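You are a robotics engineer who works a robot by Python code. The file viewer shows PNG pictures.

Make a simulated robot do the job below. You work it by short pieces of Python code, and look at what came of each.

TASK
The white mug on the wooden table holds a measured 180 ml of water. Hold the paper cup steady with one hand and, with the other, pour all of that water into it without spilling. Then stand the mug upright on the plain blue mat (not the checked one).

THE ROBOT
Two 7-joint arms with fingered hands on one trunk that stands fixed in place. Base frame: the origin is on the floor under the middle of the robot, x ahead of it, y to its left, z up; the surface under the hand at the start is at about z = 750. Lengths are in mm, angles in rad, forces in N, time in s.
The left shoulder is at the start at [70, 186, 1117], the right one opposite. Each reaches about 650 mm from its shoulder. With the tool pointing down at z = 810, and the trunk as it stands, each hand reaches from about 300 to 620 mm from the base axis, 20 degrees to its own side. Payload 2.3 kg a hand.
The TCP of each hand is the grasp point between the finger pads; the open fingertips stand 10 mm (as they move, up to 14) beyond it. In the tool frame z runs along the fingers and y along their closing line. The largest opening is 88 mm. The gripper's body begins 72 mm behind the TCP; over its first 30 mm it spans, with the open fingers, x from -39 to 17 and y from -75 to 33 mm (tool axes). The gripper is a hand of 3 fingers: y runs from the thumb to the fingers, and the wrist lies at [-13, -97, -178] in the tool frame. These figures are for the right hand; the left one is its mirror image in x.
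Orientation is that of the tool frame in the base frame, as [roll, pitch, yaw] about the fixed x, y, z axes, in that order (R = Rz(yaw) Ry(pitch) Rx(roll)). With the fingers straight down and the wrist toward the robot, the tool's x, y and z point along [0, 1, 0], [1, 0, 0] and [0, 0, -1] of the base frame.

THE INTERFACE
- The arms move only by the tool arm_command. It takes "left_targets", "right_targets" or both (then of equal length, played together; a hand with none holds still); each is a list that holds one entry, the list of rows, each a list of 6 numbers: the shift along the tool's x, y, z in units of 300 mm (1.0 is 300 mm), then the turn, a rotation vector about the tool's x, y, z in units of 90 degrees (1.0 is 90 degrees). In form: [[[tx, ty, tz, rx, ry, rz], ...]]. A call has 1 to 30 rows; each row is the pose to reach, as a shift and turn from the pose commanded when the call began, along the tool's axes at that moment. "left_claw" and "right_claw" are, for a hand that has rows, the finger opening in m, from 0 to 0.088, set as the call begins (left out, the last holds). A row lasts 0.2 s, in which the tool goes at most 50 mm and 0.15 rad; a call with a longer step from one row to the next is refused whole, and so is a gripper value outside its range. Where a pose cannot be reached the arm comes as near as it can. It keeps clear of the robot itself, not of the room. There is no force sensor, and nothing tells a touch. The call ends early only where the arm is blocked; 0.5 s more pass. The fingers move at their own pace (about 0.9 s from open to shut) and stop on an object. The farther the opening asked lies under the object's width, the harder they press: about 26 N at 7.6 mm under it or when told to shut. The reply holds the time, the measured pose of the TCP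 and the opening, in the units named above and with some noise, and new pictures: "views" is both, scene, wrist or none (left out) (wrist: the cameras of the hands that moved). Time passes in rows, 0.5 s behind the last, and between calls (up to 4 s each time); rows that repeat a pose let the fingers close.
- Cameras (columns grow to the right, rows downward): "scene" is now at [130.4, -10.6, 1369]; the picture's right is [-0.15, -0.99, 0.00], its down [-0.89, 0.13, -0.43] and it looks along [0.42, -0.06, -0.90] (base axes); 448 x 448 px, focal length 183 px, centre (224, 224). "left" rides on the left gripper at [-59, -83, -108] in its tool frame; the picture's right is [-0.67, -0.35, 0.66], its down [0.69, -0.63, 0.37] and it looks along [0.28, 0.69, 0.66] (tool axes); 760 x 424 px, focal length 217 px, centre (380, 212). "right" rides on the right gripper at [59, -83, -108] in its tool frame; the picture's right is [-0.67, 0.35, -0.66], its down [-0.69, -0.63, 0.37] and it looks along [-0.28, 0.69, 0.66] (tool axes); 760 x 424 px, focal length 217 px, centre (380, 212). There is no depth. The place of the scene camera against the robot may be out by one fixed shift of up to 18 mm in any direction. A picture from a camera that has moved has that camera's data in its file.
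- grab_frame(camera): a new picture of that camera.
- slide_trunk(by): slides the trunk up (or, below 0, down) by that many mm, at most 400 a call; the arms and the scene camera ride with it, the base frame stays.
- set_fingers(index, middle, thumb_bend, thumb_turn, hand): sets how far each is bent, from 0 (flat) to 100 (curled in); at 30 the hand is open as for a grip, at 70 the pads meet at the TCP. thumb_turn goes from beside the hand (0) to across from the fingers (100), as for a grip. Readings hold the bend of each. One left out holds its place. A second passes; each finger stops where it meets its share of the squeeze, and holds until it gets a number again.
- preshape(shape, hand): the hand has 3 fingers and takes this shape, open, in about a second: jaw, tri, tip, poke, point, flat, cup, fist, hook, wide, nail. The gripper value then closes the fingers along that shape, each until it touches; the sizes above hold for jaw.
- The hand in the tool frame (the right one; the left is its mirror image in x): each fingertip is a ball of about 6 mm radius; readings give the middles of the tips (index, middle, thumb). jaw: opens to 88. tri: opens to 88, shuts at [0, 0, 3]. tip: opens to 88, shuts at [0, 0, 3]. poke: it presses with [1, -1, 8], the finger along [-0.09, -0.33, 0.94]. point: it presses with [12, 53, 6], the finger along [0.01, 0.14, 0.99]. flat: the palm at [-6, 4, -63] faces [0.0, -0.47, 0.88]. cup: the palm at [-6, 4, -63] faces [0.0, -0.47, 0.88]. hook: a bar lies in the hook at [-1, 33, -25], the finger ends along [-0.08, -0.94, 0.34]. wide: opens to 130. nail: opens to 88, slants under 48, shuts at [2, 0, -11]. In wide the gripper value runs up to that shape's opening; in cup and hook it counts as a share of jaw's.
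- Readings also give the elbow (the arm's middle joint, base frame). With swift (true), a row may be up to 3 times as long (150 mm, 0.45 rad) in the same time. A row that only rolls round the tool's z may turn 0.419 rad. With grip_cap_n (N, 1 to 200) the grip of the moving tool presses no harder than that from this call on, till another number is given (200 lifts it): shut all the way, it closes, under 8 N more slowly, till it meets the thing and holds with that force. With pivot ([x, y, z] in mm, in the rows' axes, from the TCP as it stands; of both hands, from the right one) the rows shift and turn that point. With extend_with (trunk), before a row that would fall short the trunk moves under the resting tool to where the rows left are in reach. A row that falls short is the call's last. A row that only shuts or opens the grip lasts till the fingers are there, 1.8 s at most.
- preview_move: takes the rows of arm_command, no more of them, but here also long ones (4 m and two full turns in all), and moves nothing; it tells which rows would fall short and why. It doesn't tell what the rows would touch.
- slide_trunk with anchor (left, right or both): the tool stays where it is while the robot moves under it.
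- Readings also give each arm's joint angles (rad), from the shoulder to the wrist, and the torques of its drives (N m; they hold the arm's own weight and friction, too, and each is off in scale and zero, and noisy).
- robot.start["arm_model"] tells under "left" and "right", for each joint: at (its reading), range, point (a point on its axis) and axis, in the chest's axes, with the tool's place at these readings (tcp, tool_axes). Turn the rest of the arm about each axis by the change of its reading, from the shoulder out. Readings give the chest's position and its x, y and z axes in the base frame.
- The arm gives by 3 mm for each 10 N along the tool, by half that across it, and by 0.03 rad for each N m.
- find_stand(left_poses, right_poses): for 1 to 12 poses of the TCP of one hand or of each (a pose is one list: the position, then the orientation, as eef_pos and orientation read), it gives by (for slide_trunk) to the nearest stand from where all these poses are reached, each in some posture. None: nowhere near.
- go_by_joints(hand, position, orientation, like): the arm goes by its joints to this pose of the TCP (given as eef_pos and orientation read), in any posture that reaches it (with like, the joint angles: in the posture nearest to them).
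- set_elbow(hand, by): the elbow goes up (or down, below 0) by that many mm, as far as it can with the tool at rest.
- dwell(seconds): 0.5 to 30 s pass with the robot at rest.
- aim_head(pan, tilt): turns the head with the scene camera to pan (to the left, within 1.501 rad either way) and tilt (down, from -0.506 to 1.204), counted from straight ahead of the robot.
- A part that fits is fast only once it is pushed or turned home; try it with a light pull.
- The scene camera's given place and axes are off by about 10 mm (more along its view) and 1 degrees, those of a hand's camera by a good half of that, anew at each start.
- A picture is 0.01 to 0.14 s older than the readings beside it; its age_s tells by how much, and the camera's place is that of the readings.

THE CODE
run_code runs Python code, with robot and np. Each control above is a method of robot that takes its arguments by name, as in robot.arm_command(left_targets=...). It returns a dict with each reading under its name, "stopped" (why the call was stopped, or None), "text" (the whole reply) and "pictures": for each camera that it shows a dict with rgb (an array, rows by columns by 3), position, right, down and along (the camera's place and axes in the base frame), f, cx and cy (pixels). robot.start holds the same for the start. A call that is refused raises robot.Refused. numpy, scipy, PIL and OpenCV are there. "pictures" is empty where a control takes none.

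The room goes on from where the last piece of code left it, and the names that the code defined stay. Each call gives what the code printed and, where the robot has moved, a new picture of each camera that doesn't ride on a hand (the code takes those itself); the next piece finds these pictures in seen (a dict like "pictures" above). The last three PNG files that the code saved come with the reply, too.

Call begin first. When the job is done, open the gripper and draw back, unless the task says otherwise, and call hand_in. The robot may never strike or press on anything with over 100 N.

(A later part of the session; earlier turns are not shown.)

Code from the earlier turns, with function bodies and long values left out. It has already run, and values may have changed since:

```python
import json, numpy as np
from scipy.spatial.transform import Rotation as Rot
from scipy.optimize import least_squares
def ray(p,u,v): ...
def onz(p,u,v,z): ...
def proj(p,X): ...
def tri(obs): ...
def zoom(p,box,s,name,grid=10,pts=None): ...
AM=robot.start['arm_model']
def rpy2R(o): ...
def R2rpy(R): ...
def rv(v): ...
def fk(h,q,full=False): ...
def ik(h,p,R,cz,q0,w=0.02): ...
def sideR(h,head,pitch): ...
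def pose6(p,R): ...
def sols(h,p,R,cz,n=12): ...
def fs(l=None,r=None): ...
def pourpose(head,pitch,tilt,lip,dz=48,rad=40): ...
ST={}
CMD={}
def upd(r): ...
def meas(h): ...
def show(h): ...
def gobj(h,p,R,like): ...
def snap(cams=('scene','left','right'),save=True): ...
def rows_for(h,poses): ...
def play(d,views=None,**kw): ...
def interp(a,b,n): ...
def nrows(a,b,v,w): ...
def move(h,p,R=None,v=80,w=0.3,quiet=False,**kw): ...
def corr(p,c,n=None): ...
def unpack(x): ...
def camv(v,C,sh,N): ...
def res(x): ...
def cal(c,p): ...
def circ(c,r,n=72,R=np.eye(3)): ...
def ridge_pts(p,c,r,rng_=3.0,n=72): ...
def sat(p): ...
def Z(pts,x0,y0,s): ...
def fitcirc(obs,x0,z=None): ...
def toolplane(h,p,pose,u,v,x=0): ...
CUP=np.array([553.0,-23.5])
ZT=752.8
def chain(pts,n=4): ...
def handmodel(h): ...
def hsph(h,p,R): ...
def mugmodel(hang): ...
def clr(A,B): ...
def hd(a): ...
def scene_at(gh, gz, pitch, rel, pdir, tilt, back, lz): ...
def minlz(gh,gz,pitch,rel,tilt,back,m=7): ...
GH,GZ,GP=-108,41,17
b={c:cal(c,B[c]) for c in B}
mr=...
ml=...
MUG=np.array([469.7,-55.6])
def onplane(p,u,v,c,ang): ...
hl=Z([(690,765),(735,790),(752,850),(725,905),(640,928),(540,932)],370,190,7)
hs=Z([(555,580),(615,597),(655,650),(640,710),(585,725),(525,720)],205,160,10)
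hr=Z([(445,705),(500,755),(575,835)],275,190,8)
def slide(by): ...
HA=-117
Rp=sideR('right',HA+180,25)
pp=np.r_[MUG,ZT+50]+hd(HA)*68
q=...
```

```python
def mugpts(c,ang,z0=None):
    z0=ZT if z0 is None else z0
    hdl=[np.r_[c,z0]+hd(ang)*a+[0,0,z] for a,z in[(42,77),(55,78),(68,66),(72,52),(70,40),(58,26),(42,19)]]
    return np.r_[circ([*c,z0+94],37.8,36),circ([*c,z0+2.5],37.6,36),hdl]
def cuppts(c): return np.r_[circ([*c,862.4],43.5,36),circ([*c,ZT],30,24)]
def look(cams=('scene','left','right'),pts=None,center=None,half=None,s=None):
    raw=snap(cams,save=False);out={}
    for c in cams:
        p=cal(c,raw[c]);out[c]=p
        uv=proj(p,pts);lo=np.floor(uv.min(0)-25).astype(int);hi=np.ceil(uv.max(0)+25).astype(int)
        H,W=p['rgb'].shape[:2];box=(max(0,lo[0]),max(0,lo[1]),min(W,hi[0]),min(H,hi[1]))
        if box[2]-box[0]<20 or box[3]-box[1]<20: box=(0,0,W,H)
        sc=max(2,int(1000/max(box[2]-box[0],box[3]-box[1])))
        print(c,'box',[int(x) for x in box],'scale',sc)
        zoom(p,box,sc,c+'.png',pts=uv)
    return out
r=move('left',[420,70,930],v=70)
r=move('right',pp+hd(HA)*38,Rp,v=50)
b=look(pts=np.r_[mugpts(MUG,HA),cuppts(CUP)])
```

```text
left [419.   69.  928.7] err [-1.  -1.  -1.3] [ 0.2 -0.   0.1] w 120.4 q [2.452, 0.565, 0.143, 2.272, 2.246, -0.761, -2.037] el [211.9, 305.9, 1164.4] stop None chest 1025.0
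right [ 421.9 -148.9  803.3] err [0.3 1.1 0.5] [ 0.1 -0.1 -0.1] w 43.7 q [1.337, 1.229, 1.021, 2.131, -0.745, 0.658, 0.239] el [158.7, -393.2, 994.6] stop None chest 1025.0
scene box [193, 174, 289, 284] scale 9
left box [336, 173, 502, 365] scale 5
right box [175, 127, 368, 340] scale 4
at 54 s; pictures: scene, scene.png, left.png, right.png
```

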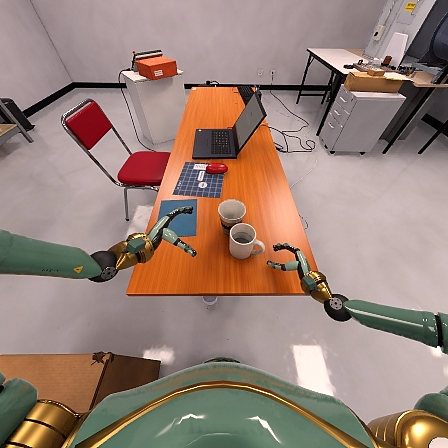

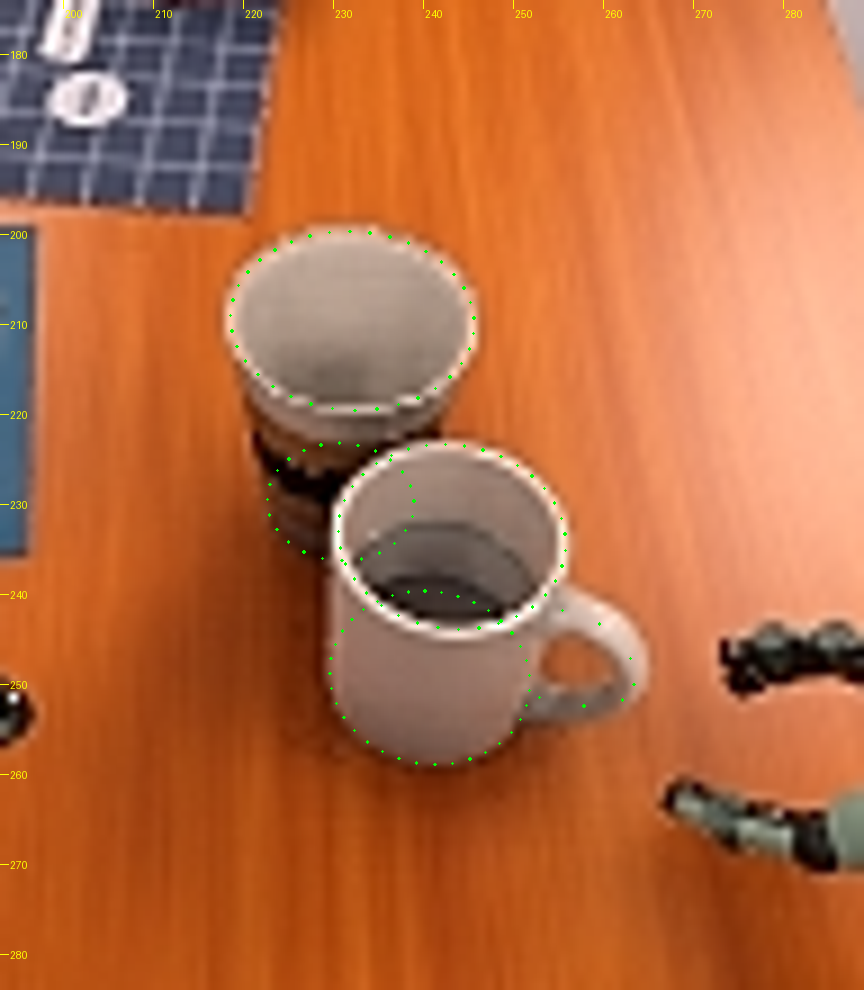

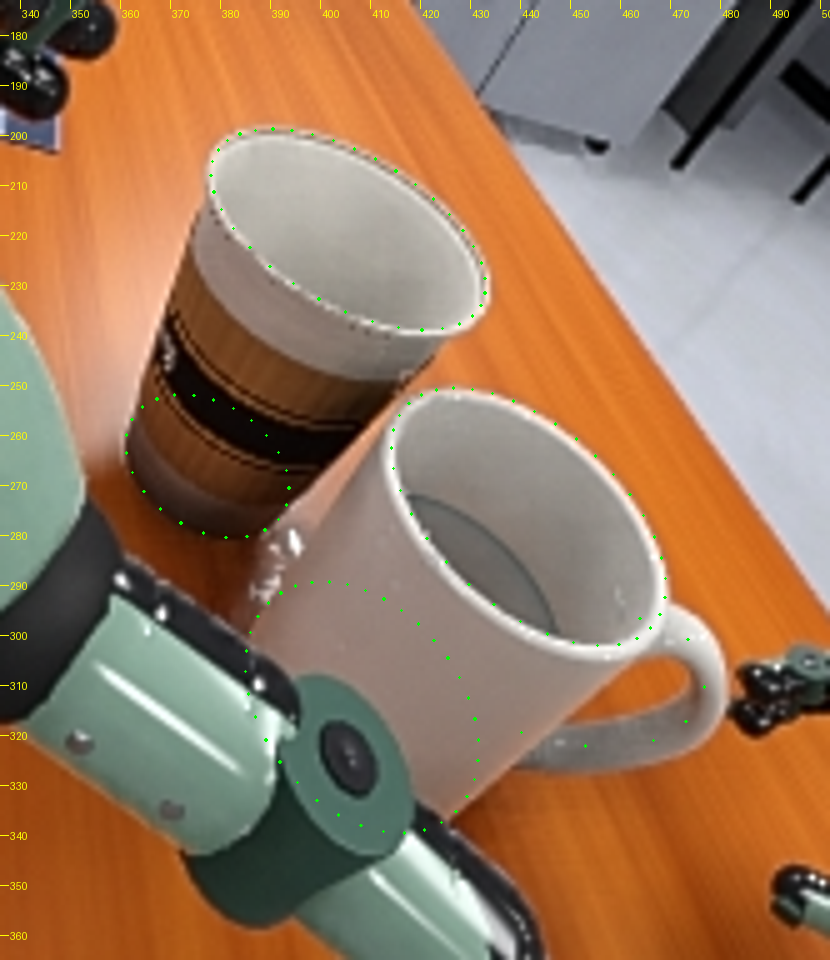

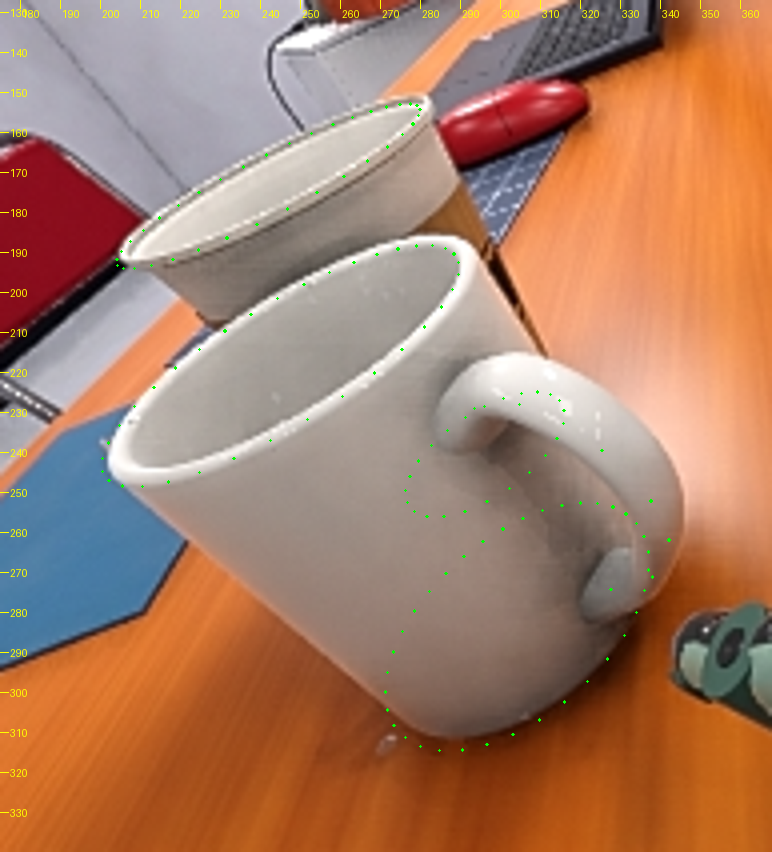

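```python
MUG=np.array([470.2,-55.8])
pp=np.r_[MUG,ZT+52]+hd(HA)*71
r=move('right',pp,Rp,v=25)
r=move('right',pp,Rp,right_claw=0.030)
b=look(pts=np.r_[mugpts(MUG,HA),[pp]])
```

```text
right [ 437.6 -118.8  804.5] err [-0.4  0.3 -0.3] [ 0.  -0.  -0.1] w 43.7 q [1.365, 1.073, 1.023, 2.103, -0.6, 0.75, 0.171] el [192.6, -380.3, 988.9] stop None chest 1027.8
right [ 438.  -119.   805.4] err [0.  0.1 0.6] [ 0.  -0.  -0.1] w 29.8 q [1.367, 1.077, 1.023, 2.105, -0.599, 0.749, 0.169] el [192.6, -380.3, 988.9] stop None chest 1027.8
scene box [204, 198, 289, 284] scale 11
left box [360, 225, 502, 365] scale 7
right box [202, 161, 406, 349] scale 4
at 57 s; pictures: scene, scene.png, left.png, right.png
```

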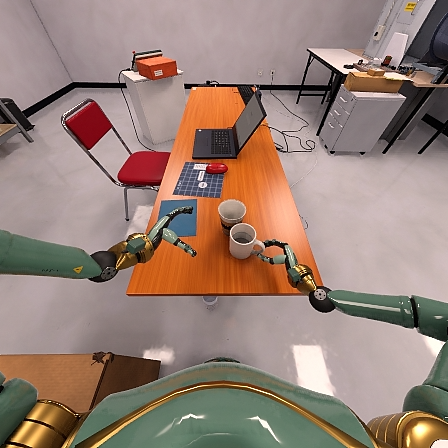

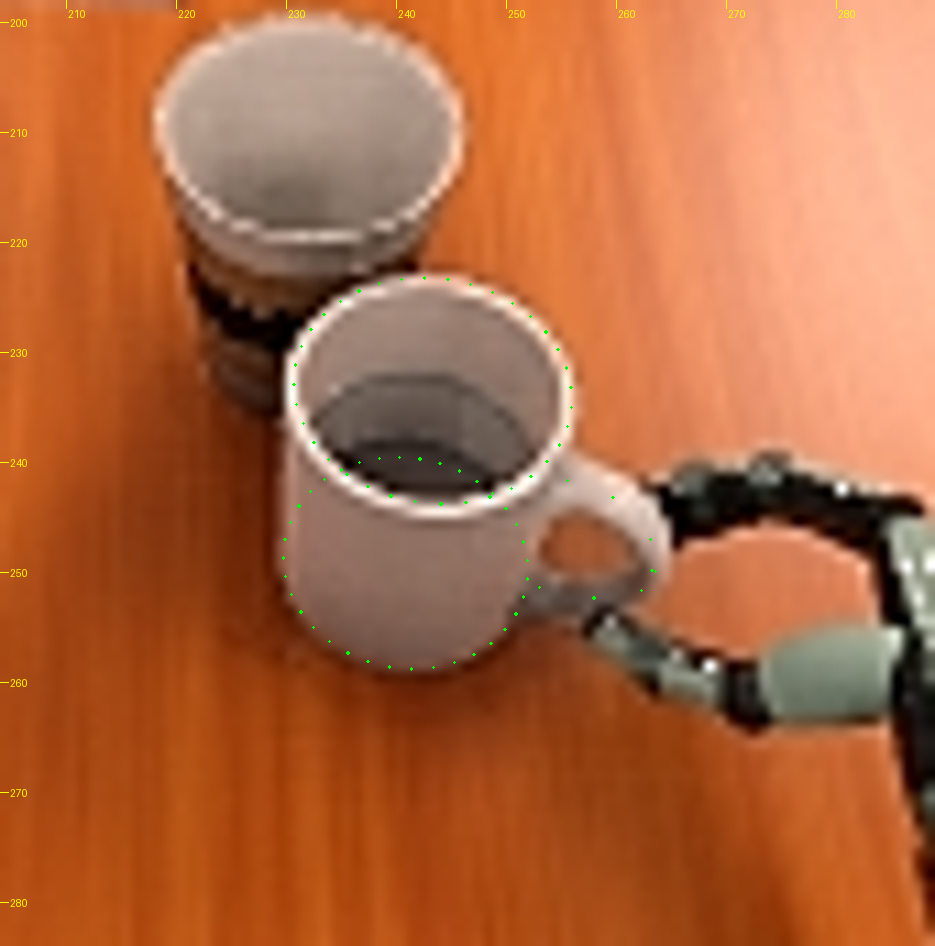

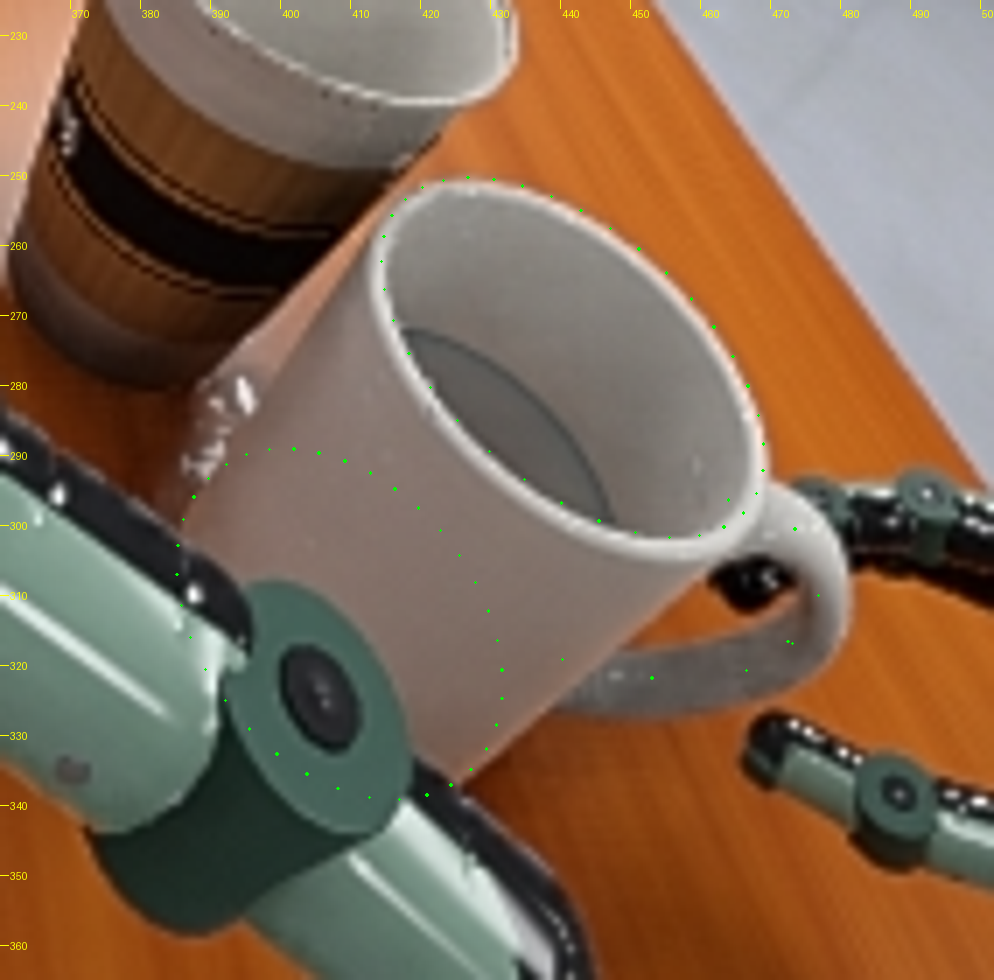

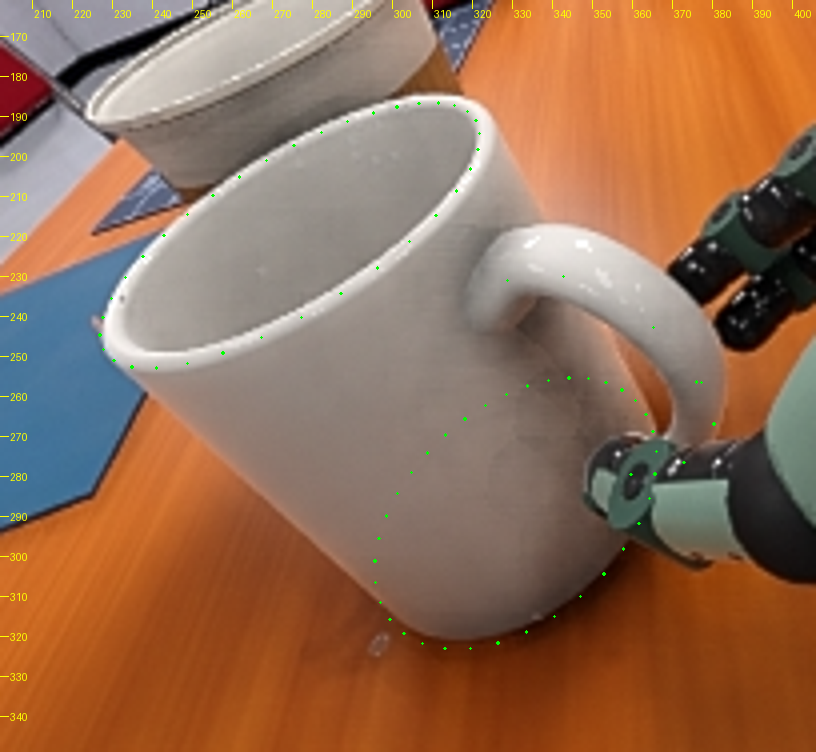

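```python
r=play({'right':[CMD['right']]*4},right_claw=0.018,grip_cap_n=6);show('right')
r=play({'right':[CMD['right']]*5},right_claw=0.0,grip_cap_n=14);show('right');print(ST['right_fingertips'])
M0=MUG.copy();M1=np.array([392.,-118.])
def drag(s):
    c=M0+(M1-M0)*s;a=HA+(-125-HA)*s
    return c,a,np.r_[c,ZT+52]+hd(a)*71,sideR('right',a+180,25)
c,a,p,R=drag(0.25)
r=move('right',p,R,v=14)
b=look(pts=np.r_[mugpts(c,a),cuppts(CUP)])
```

```text
right [ 438.  -119.   805.4] err [0.  0.1 0.6] [ 0.  -0.  -0.1] w 17.9 q [1.367, 1.077, 1.023, 2.105, -0.599, 0.749, 0.169] el [192.6, -380.3, 988.9] stop None chest 1027.8
right [ 438.5 -118.   806. ] err [0.5 1.1 1.2] [-0.2 -0.  -0.1] w 7.5 q [1.368, 1.075, 1.023, 2.107, -0.597, 0.75, 0.168] el [192.6, -380.3, 988.9] stop None chest 1026.4
[[5.2, 7.0, 1.9], [-8.6, 11.1, 3.1], [0.3, -9.1, 1.8]]
right [ 416.3 -131.9  803.2] err [ 0.1  1.5 -1.6] [ 0.1 -0.   0.2] w 7.9 q [1.339, 1.164, 0.991, 2.197, -0.66, 0.803, 0.168] el [173.1, -388.4, 988.8] stop None chest 1026.4
scene box [193, 174, 295, 290] scale 8
left box [337, 174, 521, 381] scale 4
right box [191, 123, 408, 347] scale 4
at 62 s; pictures: scene, scene.png, left.png, right.png
```

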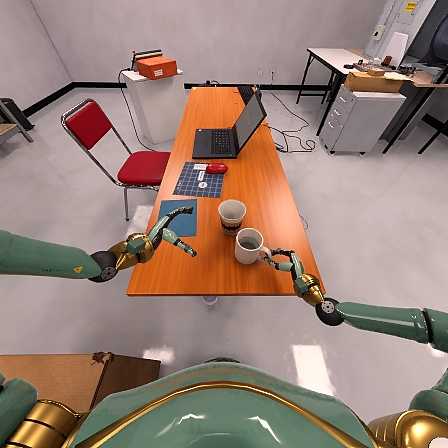

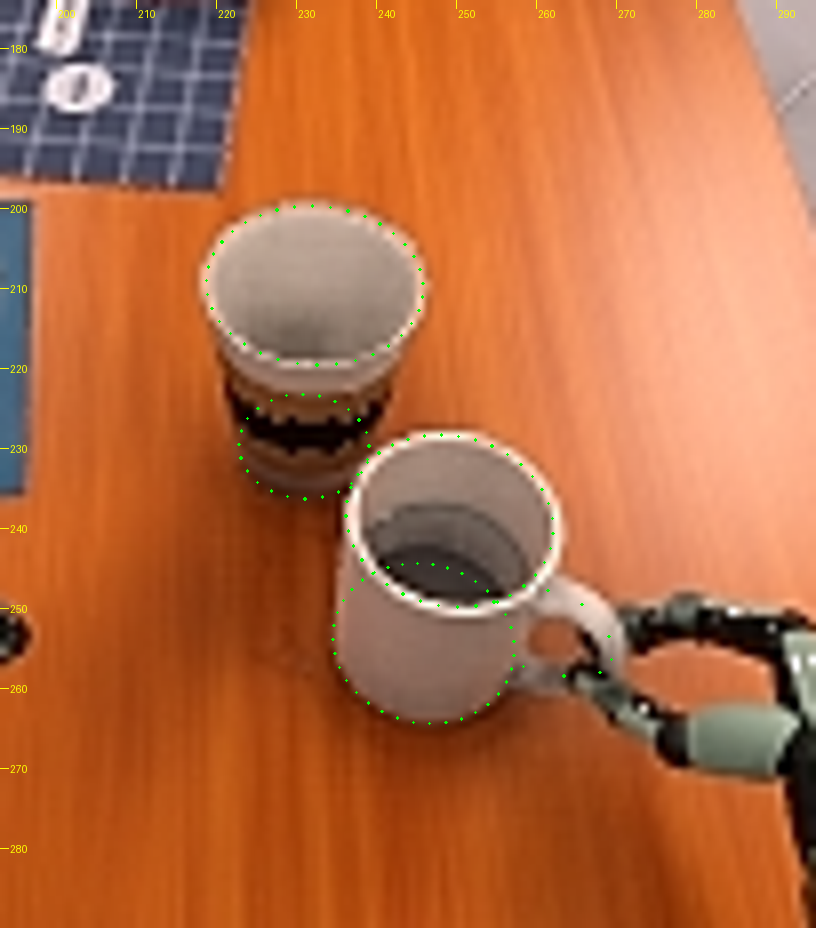

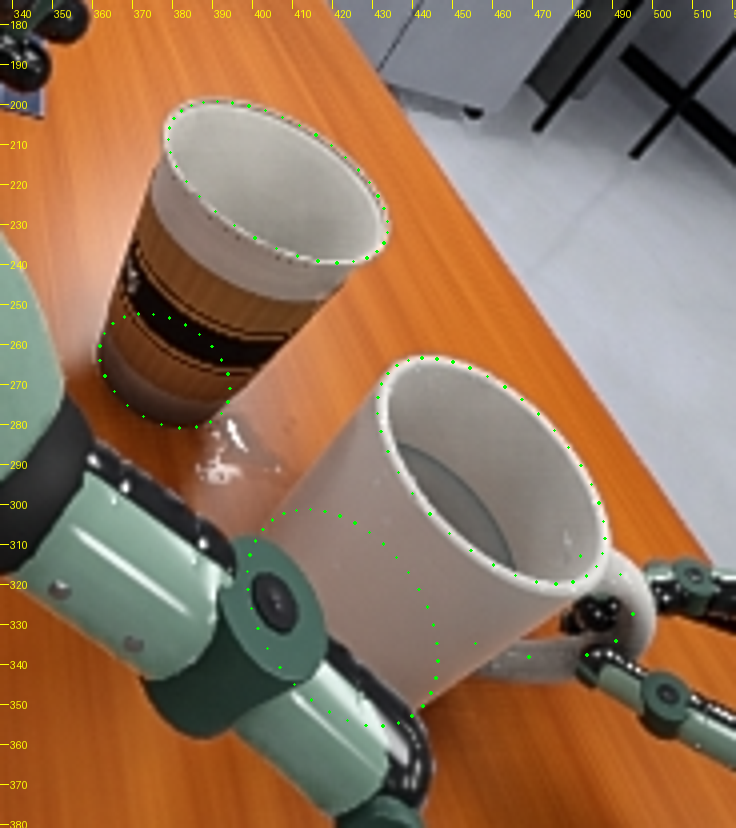

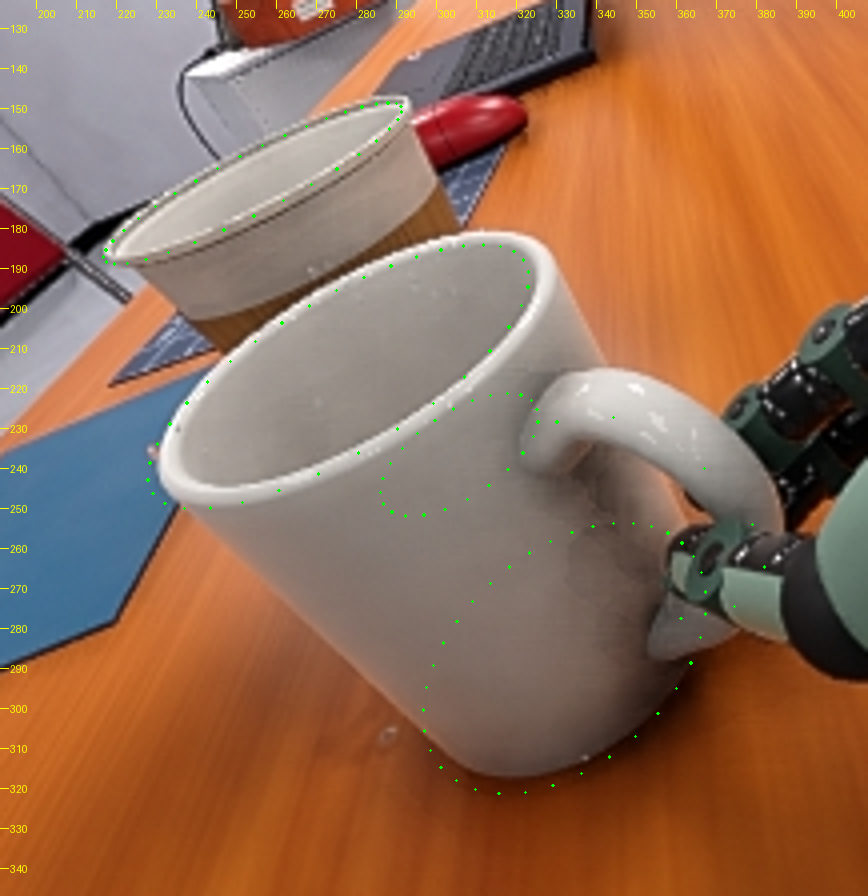

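```python
n=24
ps=[drag(0.25+0.75*(0.5-0.5*np.cos(np.pi*i/n)))[2:] for i in range(1,n+1)]
ps=[(p+[0,0,1.0],R) for p,R in ps]
r=play({'right':ps});show('right')
r=play({'right':[CMD['right']]*5},right_claw=0.04);show('right')
c,a,p,R=drag(1)
b=look(pts=np.r_[mugpts(c,a),cuppts(CUP)])
```

```text
right [ 352.1 -174.9  805.6] err [ 0.8  1.3 -0.2] [0.2 0.1 0. ] w 5.7 q [1.248, 1.457, 0.874, 2.412, -0.902, 0.901, 0.194] el [106.5, -410.4, 1000.0] stop None chest 1026.1
right [ 351.  -175.9  805.9] err [-0.3  0.3  0.1] [0.3 0.  0.1] w 38.9 q [1.25, 1.461, 0.874, 2.41, -0.904, 0.894, 0.199] el [106.5, -410.4, 1000.0] stop None chest 1025.9
scene box [193, 174, 313, 308] scale 7
left box [336, 173, 581, 424] scale 3
right box [168, 132, 405, 348] scale 4
at 70 s; pictures: scene, scene.png, left.png, right.png
```

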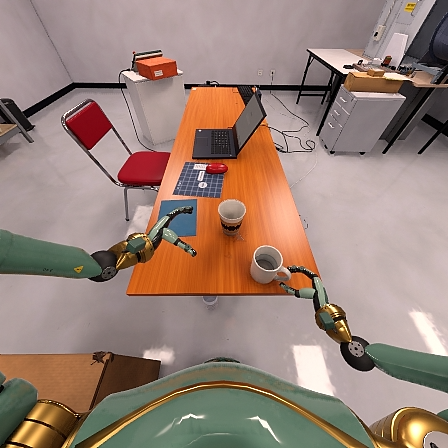

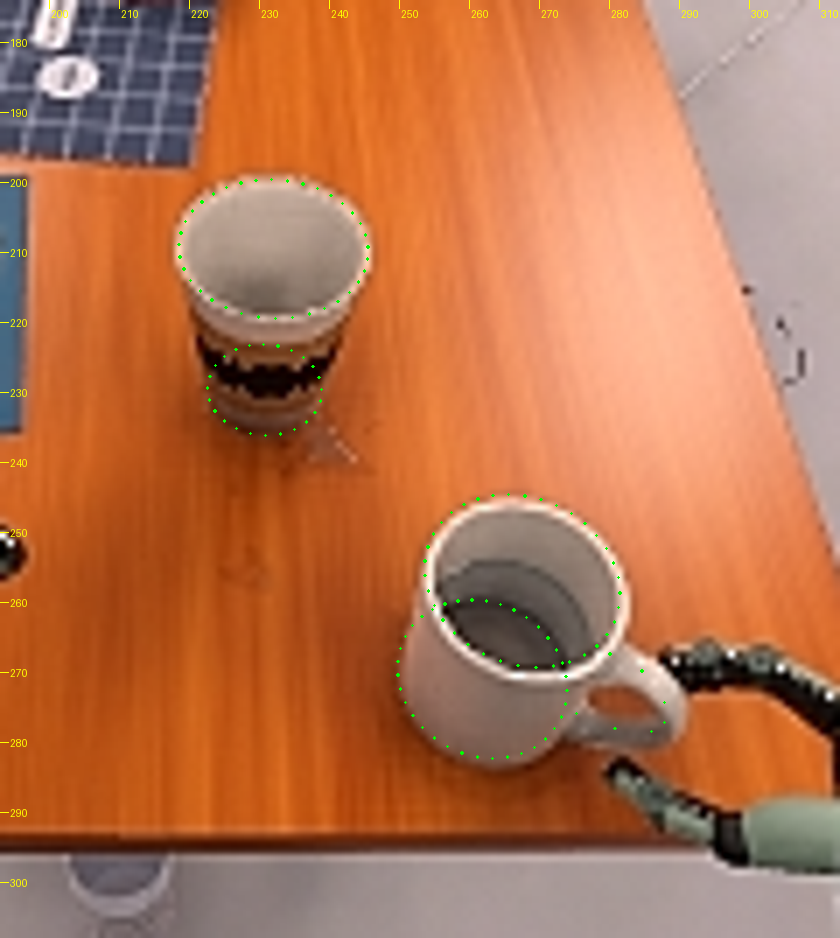

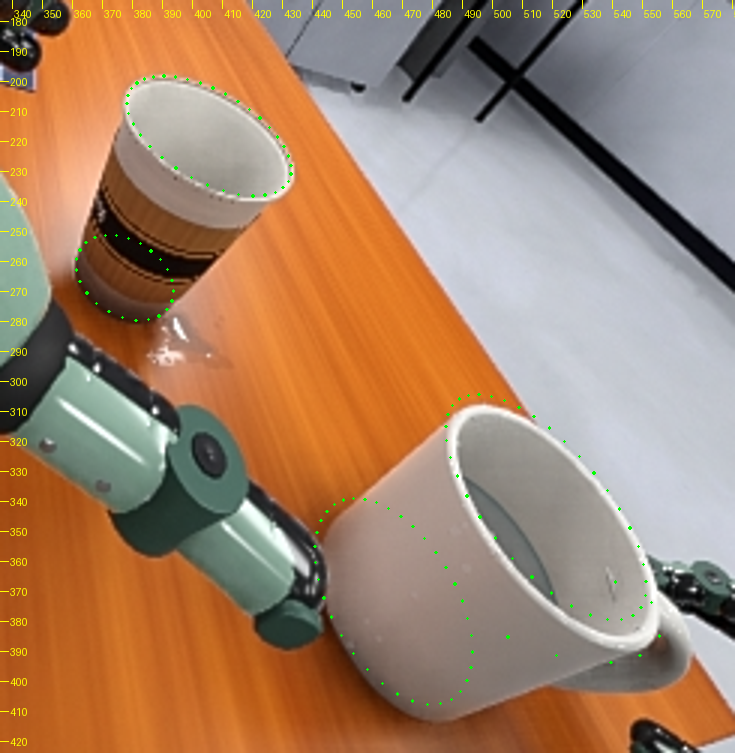

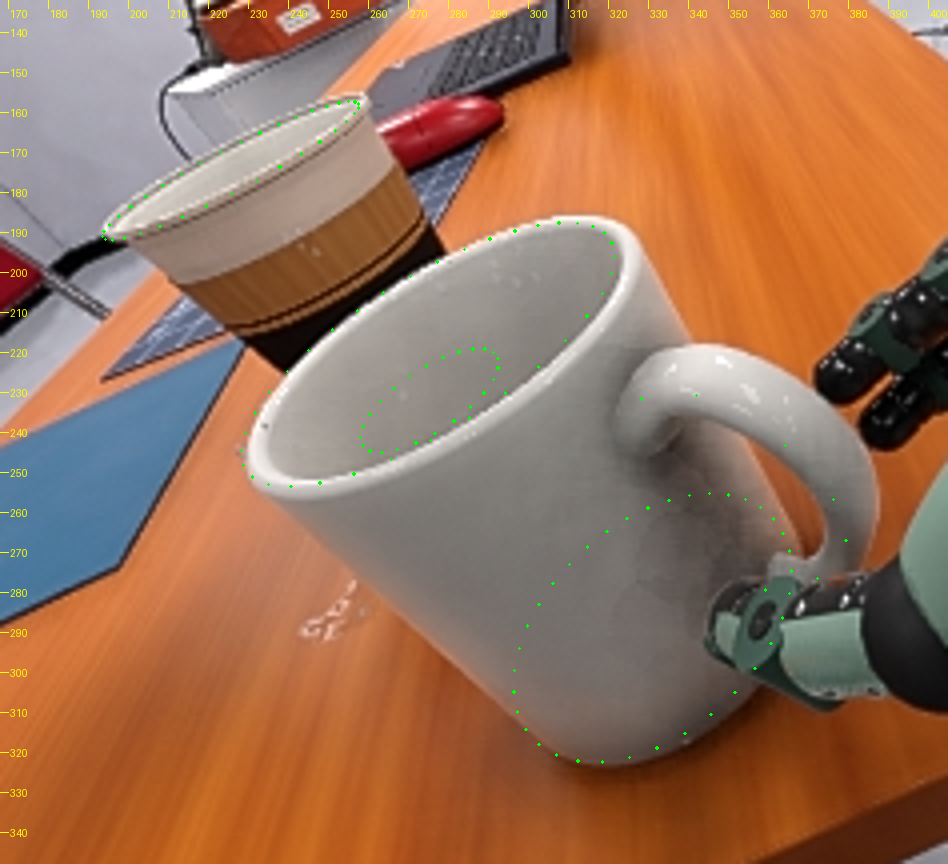

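```python
r=move('right',CMD['right'][0]+hd(-125)*35,v=35)
r=move('right',[350,-260,830],sideR('right',70,25),v=60)
r=move('right',[410,-250,990],sideR('right',85,30),v=80)
r=move('left',[400,50,1020],sideR('left',-98,20),v=80)
slide(-100)
MUG=np.array([389.,-120.5]);HA=-124
b=look(pts=np.r_[mugpts(MUG,HA),cuppts(CUP)])
```

```text
right [ 331.2 -205.4  805.3] err [-0.  -0.6 -0.5] [ 0.2 -0.   0.2] w 38.9 q [1.237, 1.648, 0.846, 2.395, -1.107, 0.756, 0.333] el [62.9, -413.1, 1010.9] stop None chest 1025.9
right [ 349.4 -260.1  828.6] err [-0.6 -0.1 -1.4] [-0.1 -0.1  0. ] w 38.9 q [1.112, 1.787, 1.279, 2.035, -2.339, 0.393, 1.677] el [41.3, -414.2, 1031.5] stop None chest 1027.8
right [ 402.2 -253.   968.7] err [ -7.8  -3.  -21.3] [ 0.7  0.  -1.9] w 38.9 q [-0.34, 2.548, 2.559, 1.845, -1.974, 1.03, 2.028] el [147.4, -324.0, 1192.9] stop None chest 1026.4
left [ 399.6   49.9 1017.8] err [-0.4 -0.1 -2.2] [0.2 0.1 0. ] w 120.4 q [2.693, 0.682, 0.26, 2.091, 1.302, -0.492, -1.079] el [166.6, 326.2, 1181.4] stop None chest 1026.4
left [398.4  49.9 919.6] err [-1.6 -0.1 -0.4] [0.2 0.1 0.1] w 120.4 q [2.688, 0.686, 0.26, 2.091, 1.306, -0.49, -1.086] el [169.2, 324.0, 1082.7] stop None chest 930.2
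right [ 401.9 -252.2  869.2] err [ -8.1  -2.2 -20.8] [ 0.7  0.  -1.9] w 38.9 q [-0.354, 2.555, 2.555, 1.847, -1.957, 1.04, 2.014] el [152.9, -322.9, 1093.1] stop None chest 930.2
scene box [193, 150, 327, 295] scale 6
left box [291, 145, 524, 369] scale 4
right box [183, 143, 352, 386] scale 4
at 80 s; pictures: scene, scene.png, left.png, right.png
```

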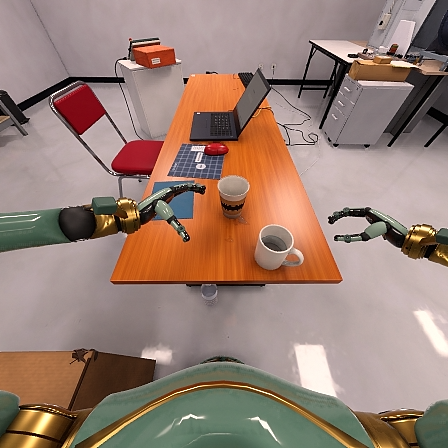

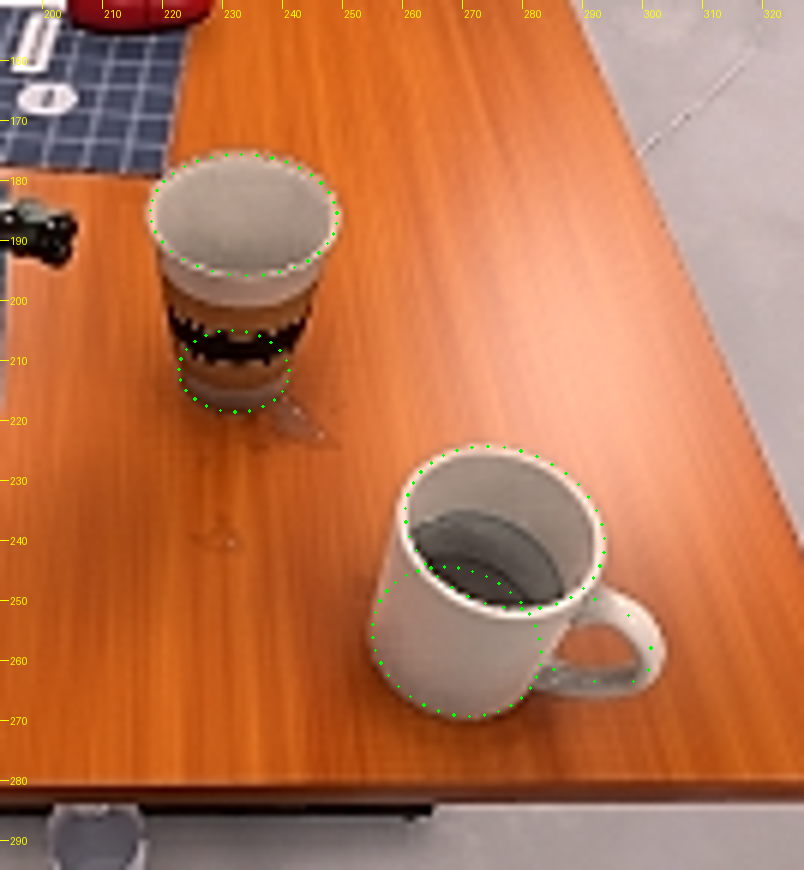

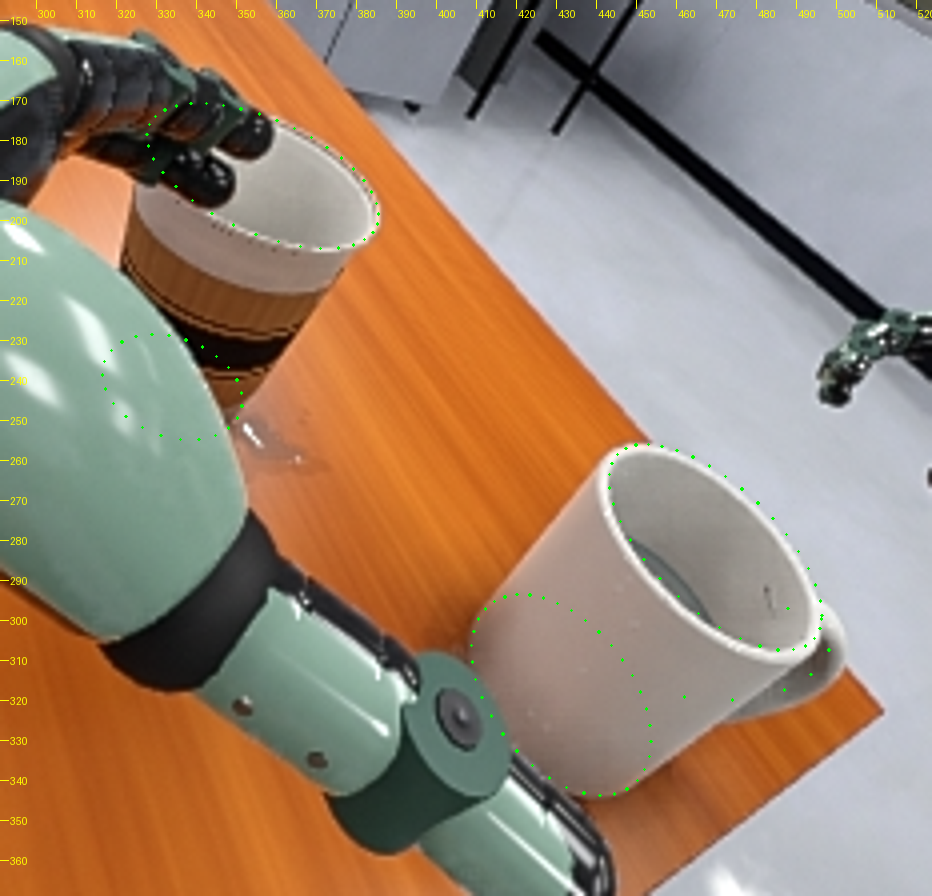

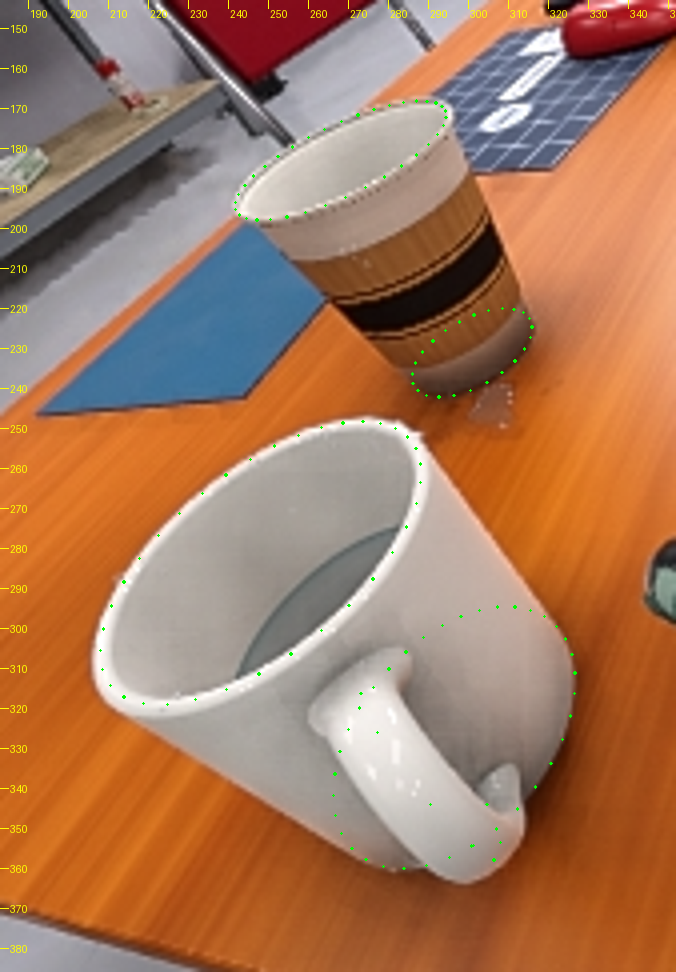

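```python
CMD['right']=meas('right')
def ike(h,p,R,cz,ez,q0):
    pc=np.array(p)-np.array([8,0,cz]);lo,hi=np.array(AM[h]['range']).T
    q0=np.clip(q0,lo+1e-3,hi-1e-3)
    def f(q):
        a,B,pts,_=fk(h,q,True)
        return np.r_[(a-pc)/100,Rot.from_matrix(B@R.T).as_rotvec()*2,(pts[3][2]+cz-ez)/1000,0.001*(q-q0)]
    s=least_squares(f,q0,bounds=(lo,hi),max_nfev=80)
    return s.x,np.linalg.norm(s.fun[:6])
MUG=np.array([388.7,-120.3]);HA=-124
GH=-104
Rg=sideR('left',GH,GP);pg=np.r_[MUG,ZT+GZ]+hd(GH)*3;pre=pg-hd(GH)*65
for cz in(920,980):
  for de in(-40,0,40):
    print('cz',cz,'elbow',cz+de);q=np.array([1.6,0.6,1.2,2.0,0,0.5,0])
    for n,p,R in[('grasp',pg,Rg),('pre',pre,Rg),('prehigh',pre+[0,0,110],Rg),('lift',pg+[0,0,40],Rg),('turn',[420,-20,840],sideR('left',-80,GP)),('side',[500,100,880],sideR('left',-52,GP))]:
        qq,e=ike('left',p,R,cz,cz+de,q);print('   ',n,qq,round(e,3))
```

```text
cz 920 elbow 880
    grasp [ 1.398  0.473  1.394  1.863 -0.051  0.274 -0.293] 0.0
    pre [ 1.369  0.707  1.44   1.886  0.343  0.073 -0.738] 0.0
    prehigh [ 1.306  0.68   2.     1.957  1.345  0.557 -1.625] 0.0
    lift [ 1.375  0.496  1.591  1.918  0.525  0.352 -0.856] 0.0
    turn [ 1.32   0.834  1.646  2.259  0.187  0.729 -0.488] 0.0
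    side [ 1.237  0.959  1.958  2.189  0.321  1.033 -0.573] 0.0
cz 920 elbow 920
    grasp [ 1.611  0.411  1.135  1.863 -0.566  0.344  0.399] 0.0
    pre [ 1.618  0.649  1.121  1.887 -1.153  0.199  0.907] 0.0
    prehigh [ 1.551  0.733  1.694  1.957  1.383  0.353 -1.528] 0.0
    lift [ 1.592  0.476  1.339  1.918  0.049  0.291 -0.219] 0.0
    turn [ 1.598  0.819  1.335  2.259  0.035  0.706 -0.183] 0.0
    side [ 1.567  0.996  1.571  2.19   0.286  0.973 -0.346] 0.0
cz 920 elbow 960
    grasp [ 1.811  0.293  0.884  1.863 -0.818  0.5    0.849] 0.0
    pre [ 1.837  0.524  0.821  1.887 -1.262  0.423  1.183] 0.0
    prehigh [ 1.807  0.726  1.38   1.957  1.341  0.153 -1.358] 0.0
    lift [ 1.799  0.406  1.093  1.918 -0.474  0.339  0.471] 0.0
    turn [ 1.852  0.746  1.047  2.259 -0.125  0.716  0.135] 0.0
    side [ 1.897  0.959  1.183  2.19   0.234  0.921 -0.107] 0.0
cz 980 elbow 940
    grasp [ 1.434  0.361  1.083  1.72  -0.927  0.387  0.627] 0.0
    pre [ 1.417  0.597  1.117  1.743 -1.49   0.279  1.099] 0.0
    prehigh [ 1.334  0.73   1.698  1.949  1.194  0.277 -1.541] 0.0
    lift [ 1.41   0.446  1.293  1.824 -0.403  0.28   0.064] 0.0
    turn [ 1.373  0.789  1.304  2.165 -0.281  0.688 -0.072] 0.0
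    side [ 1.283  0.979  1.62   2.15   0.007  0.937 -0.27 ] 0.0
cz 980 elbow 980
    grasp [ 1.638  0.218  0.797  1.72  -0.998  0.603  0.941] 0.0
    pre [ 1.644  0.455  0.779  1.743 -1.372  0.536  1.19 ] 0.0
    prehigh [ 1.59   0.724  1.382  1.949  0.672  0.104 -0.886] 0.0
    lift [ 1.62   0.362  1.03   1.824 -0.775  0.411  0.626] 0.0
    turn [ 1.633  0.703  0.997  2.165 -0.417  0.765  0.245] 0.0
    side [ 1.619  0.95   1.222  2.15  -0.049  0.941 -0.014] 0.0
cz 980 elbow 1020
    grasp [ 1.832 -0.049  0.468  1.72  -0.933  0.897  1.236] 0.0
    pre [ 1.836  0.185  0.415  1.743 -1.213  0.874  1.338] 0.0
    prehigh [ 1.831  0.658  1.079  1.95  -1.002  0.161  0.924] 0.0
    lift [ 1.816  0.212  0.768  1.824 -0.904  0.606  0.981] 0.0
    turn [ 1.849  0.552  0.727  2.165 -0.512  0.877  0.547] 0.0
    side [ 1.9    0.848  0.874  2.15  -0.104  0.958  0.252] 0.0
at 80 s; pictures: none, as the robot has not moved
```

```python
for rh in(65,72):
  for de in(-20,20,60):
    q=np.array([1.6,0.7,1.2,1.5,-0.5,0.4,0.3]);out=[]
    for back in(0,70,120):
        qq,e=ike('right',np.r_[CUP,ZT+48]-hd(rh)*back,sideR('right',rh,18),920,920+de,q);out.append(qq.round(2).tolist())
    print(rh,de,out)
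slide(200)
cz=ST['chest position'][2];print(cz)
dz=cz-920
ql,e=ike('left',pre+[0,0,dz],Rg,cz,cz+15,np.array([1.65,0.62,1.05,1.887,-1.15,0.25,0.95]));print(ql,e)
RH=70
Rc=sideR('right',RH,18);pc=np.r_[CUP,ZT+48]
prer=pc-hd(RH)*110+[25,-30,0]
qr,e=ike('right',prer+[0,0,dz+40],Rc,cz,cz+45,np.array([1.7,0.9,1.0,1.6,-1.0,0.3,0.8]));print(qr,e,prer)
```

```text
65 -20 [[1.49, 0.64, 1.35, 1.66, -0.03, 0.56, -0.1], [1.47, 0.93, 1.36, 1.87, -0.09, 0.48, -0.12], [1.43, 1.14, 1.4, 1.95, -0.13, 0.36, -0.14]]
65 20 [[1.73, 0.56, 1.01, 1.66, -0.19, 0.59, 0.31], [1.77, 0.85, 0.96, 1.87, -0.34, 0.53, 0.33], [1.84, 1.05, 0.88, 1.95, -0.5, 0.43, 0.4]]
65 60 [[1.93, 0.39, 0.67, 1.66, -0.32, 0.66, 0.75], [2.0, 0.69, 0.61, 1.87, -0.52, 0.63, 0.74], [2.09, 0.87, 0.5, 1.95, -0.72, 0.57, 0.82]]
72 -20 [[1.49, 0.66, 1.35, 1.57, -0.06, 0.34, -0.11], [1.47, 0.93, 1.38, 1.71, -0.12, 0.21, -0.12], [1.44, 1.1, 1.41, 1.75, -0.21, 0.08, -0.07]]
72 20 [[1.73, 0.57, 0.99, 1.57, -0.44, 0.39, 0.52], [1.77, 0.84, 0.95, 1.71, -0.73, 0.31, 0.69], [1.82, 1.01, 0.89, 1.75, -1.16, 0.24, 1.06]]
72 60 [[1.93, 0.4, 0.62, 1.57, -0.65, 0.54, 1.04], [2.0, 0.67, 0.56, 1.71, -0.93, 0.5, 1.13], [2.07, 0.83, 0.47, 1.75, -1.22, 0.48, 1.33]]
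left [ 399.9   49.9 1117.8] err [-0.1 -0.1 -2.2] [0.2 0.1 0.1] w 120.4 q [2.698, 0.684, 0.26, 2.094, 1.302, -0.489, -1.075] el [168.5, 326.0, 1279.9] stop None chest 1126.7
right [ 402.2 -253.7 1068.6] err [ 0.3 -1.5 -0.6] [0.  0.1 0.2] w 38.9 q [-0.347, 2.56, 2.55, 1.845, -1.962, 1.045, 2.025] el [151.5, -322.8, 1292.9] stop None chest 1126.7
1126.7
[ 1.704  0.611  1.006  1.887 -1.228  0.278  1.041] 6.735723868932351e-07
[ 1.998  0.968  0.794  1.641 -1.468  0.172  1.498] 7.34036694693215e-06 [ 540.378 -156.866  800.8  ]
at 83 s; pictures: scene
```

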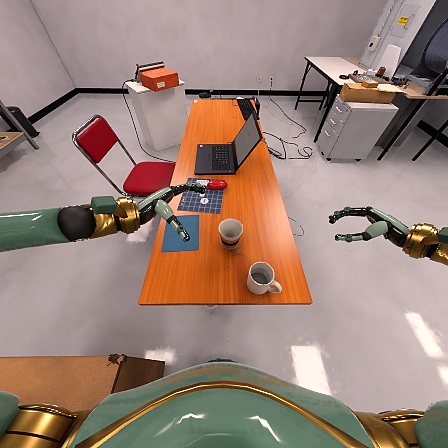

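```python
Rw=sideR('right',60,18);pw=np.array([545,-185,850.])
qr,e=ike('right',pw+[0,0,dz],Rw,cz,cz+30,np.array([1.8,0.9,0.9,1.7,-0.4,0.4,0.4]));print(qr,e)
r=gobj('right',pw+[0,0,dz],Rw,qr)
r=gobj('left',pre+[0,0,dz],Rg,ql)
b=look(pts=np.r_[mugpts(MUG,HA),cuppts(CUP)])
```

```text
[ 1.917  1.093  0.992  1.746 -0.034  0.209  0.013] 4.0709756137581445e-06
right [ 544.7 -185.1 1056.7] err [-0.3 -0.1  0. ] [-0.2  0.1 -0.2] w 38.9 q [1.936, 1.094, 0.977, 1.758, -0.037, 0.22, 0.021] el [188.1, -382.9, 1161.5] stop None chest 1127.7
left [ 403.5  -60.  1001.1] err [-0.2  0.1  0.6] [-0.  -0.2  0.2] w 120.4 q [1.707, 0.621, 1.004, 1.902, -1.192, 0.288, 0.991] el [265.6, 304.2, 1142.1] stop None chest 1130.1
scene box [193, 194, 305, 320] scale 7
left box [170, 186, 430, 424] scale 3
right box [275, 339, 657, 424] scale 2
at 91 s; pictures: scene, scene.png, left.png, right.png
```

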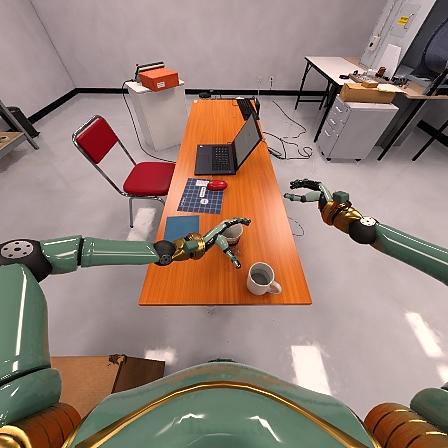

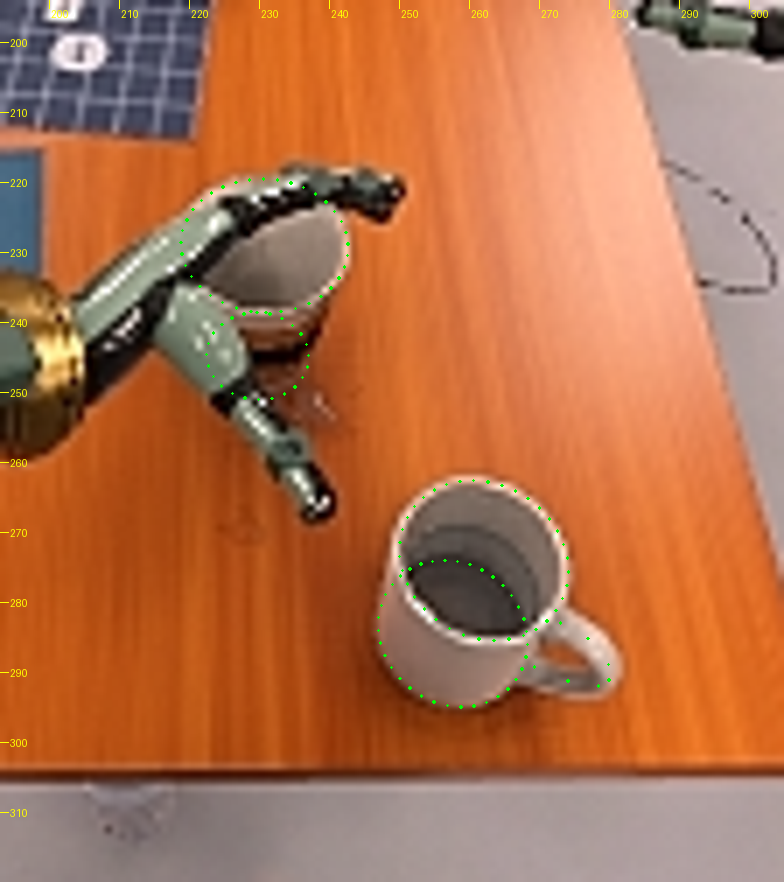

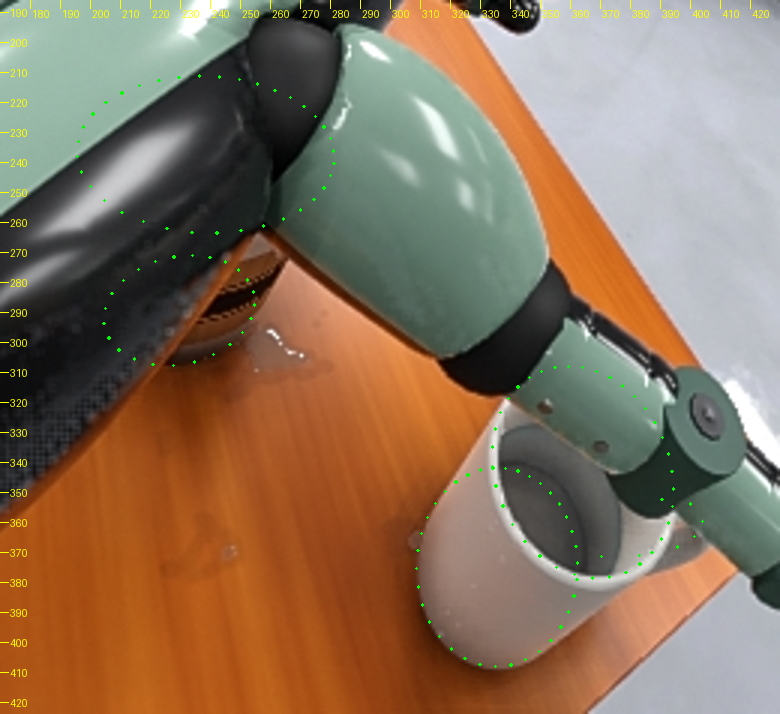

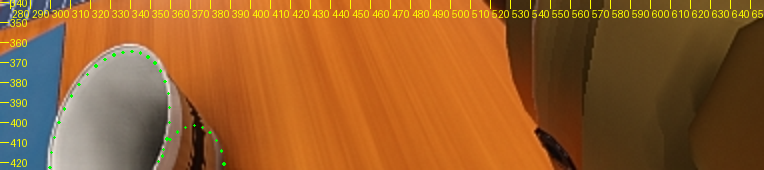

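```python
slide(-120)
b=look(pts=np.r_[mugpts(MUG,HA),cuppts(CUP)])
```

```text
left [403.8 -59.1 881.2] err [0.1 1.  0.7] [ 0.1 -0.2  0.2] w 120.4 q [1.724, 0.618, 0.997, 1.904, -1.192, 0.288, 1.007] el [267.7, 301.9, 1024.6] stop None chest 1006.9
right [ 544.8 -186.   937.4] err [-0.2 -1.   0.7] [-0.   0.1 -0.3] w 38.9 q [1.946, 1.096, 0.974, 1.761, -0.024, 0.22, 0.01] el [189.1, -381.5, 1038.1] stop None chest 1006.9
scene box [193, 170, 317, 307] scale 7
left box [180, 96, 490, 391] scale 3
right box [198, 296, 716, 424] scale 2
at 93 s; pictures: scene, scene.png, left.png, right.png
```

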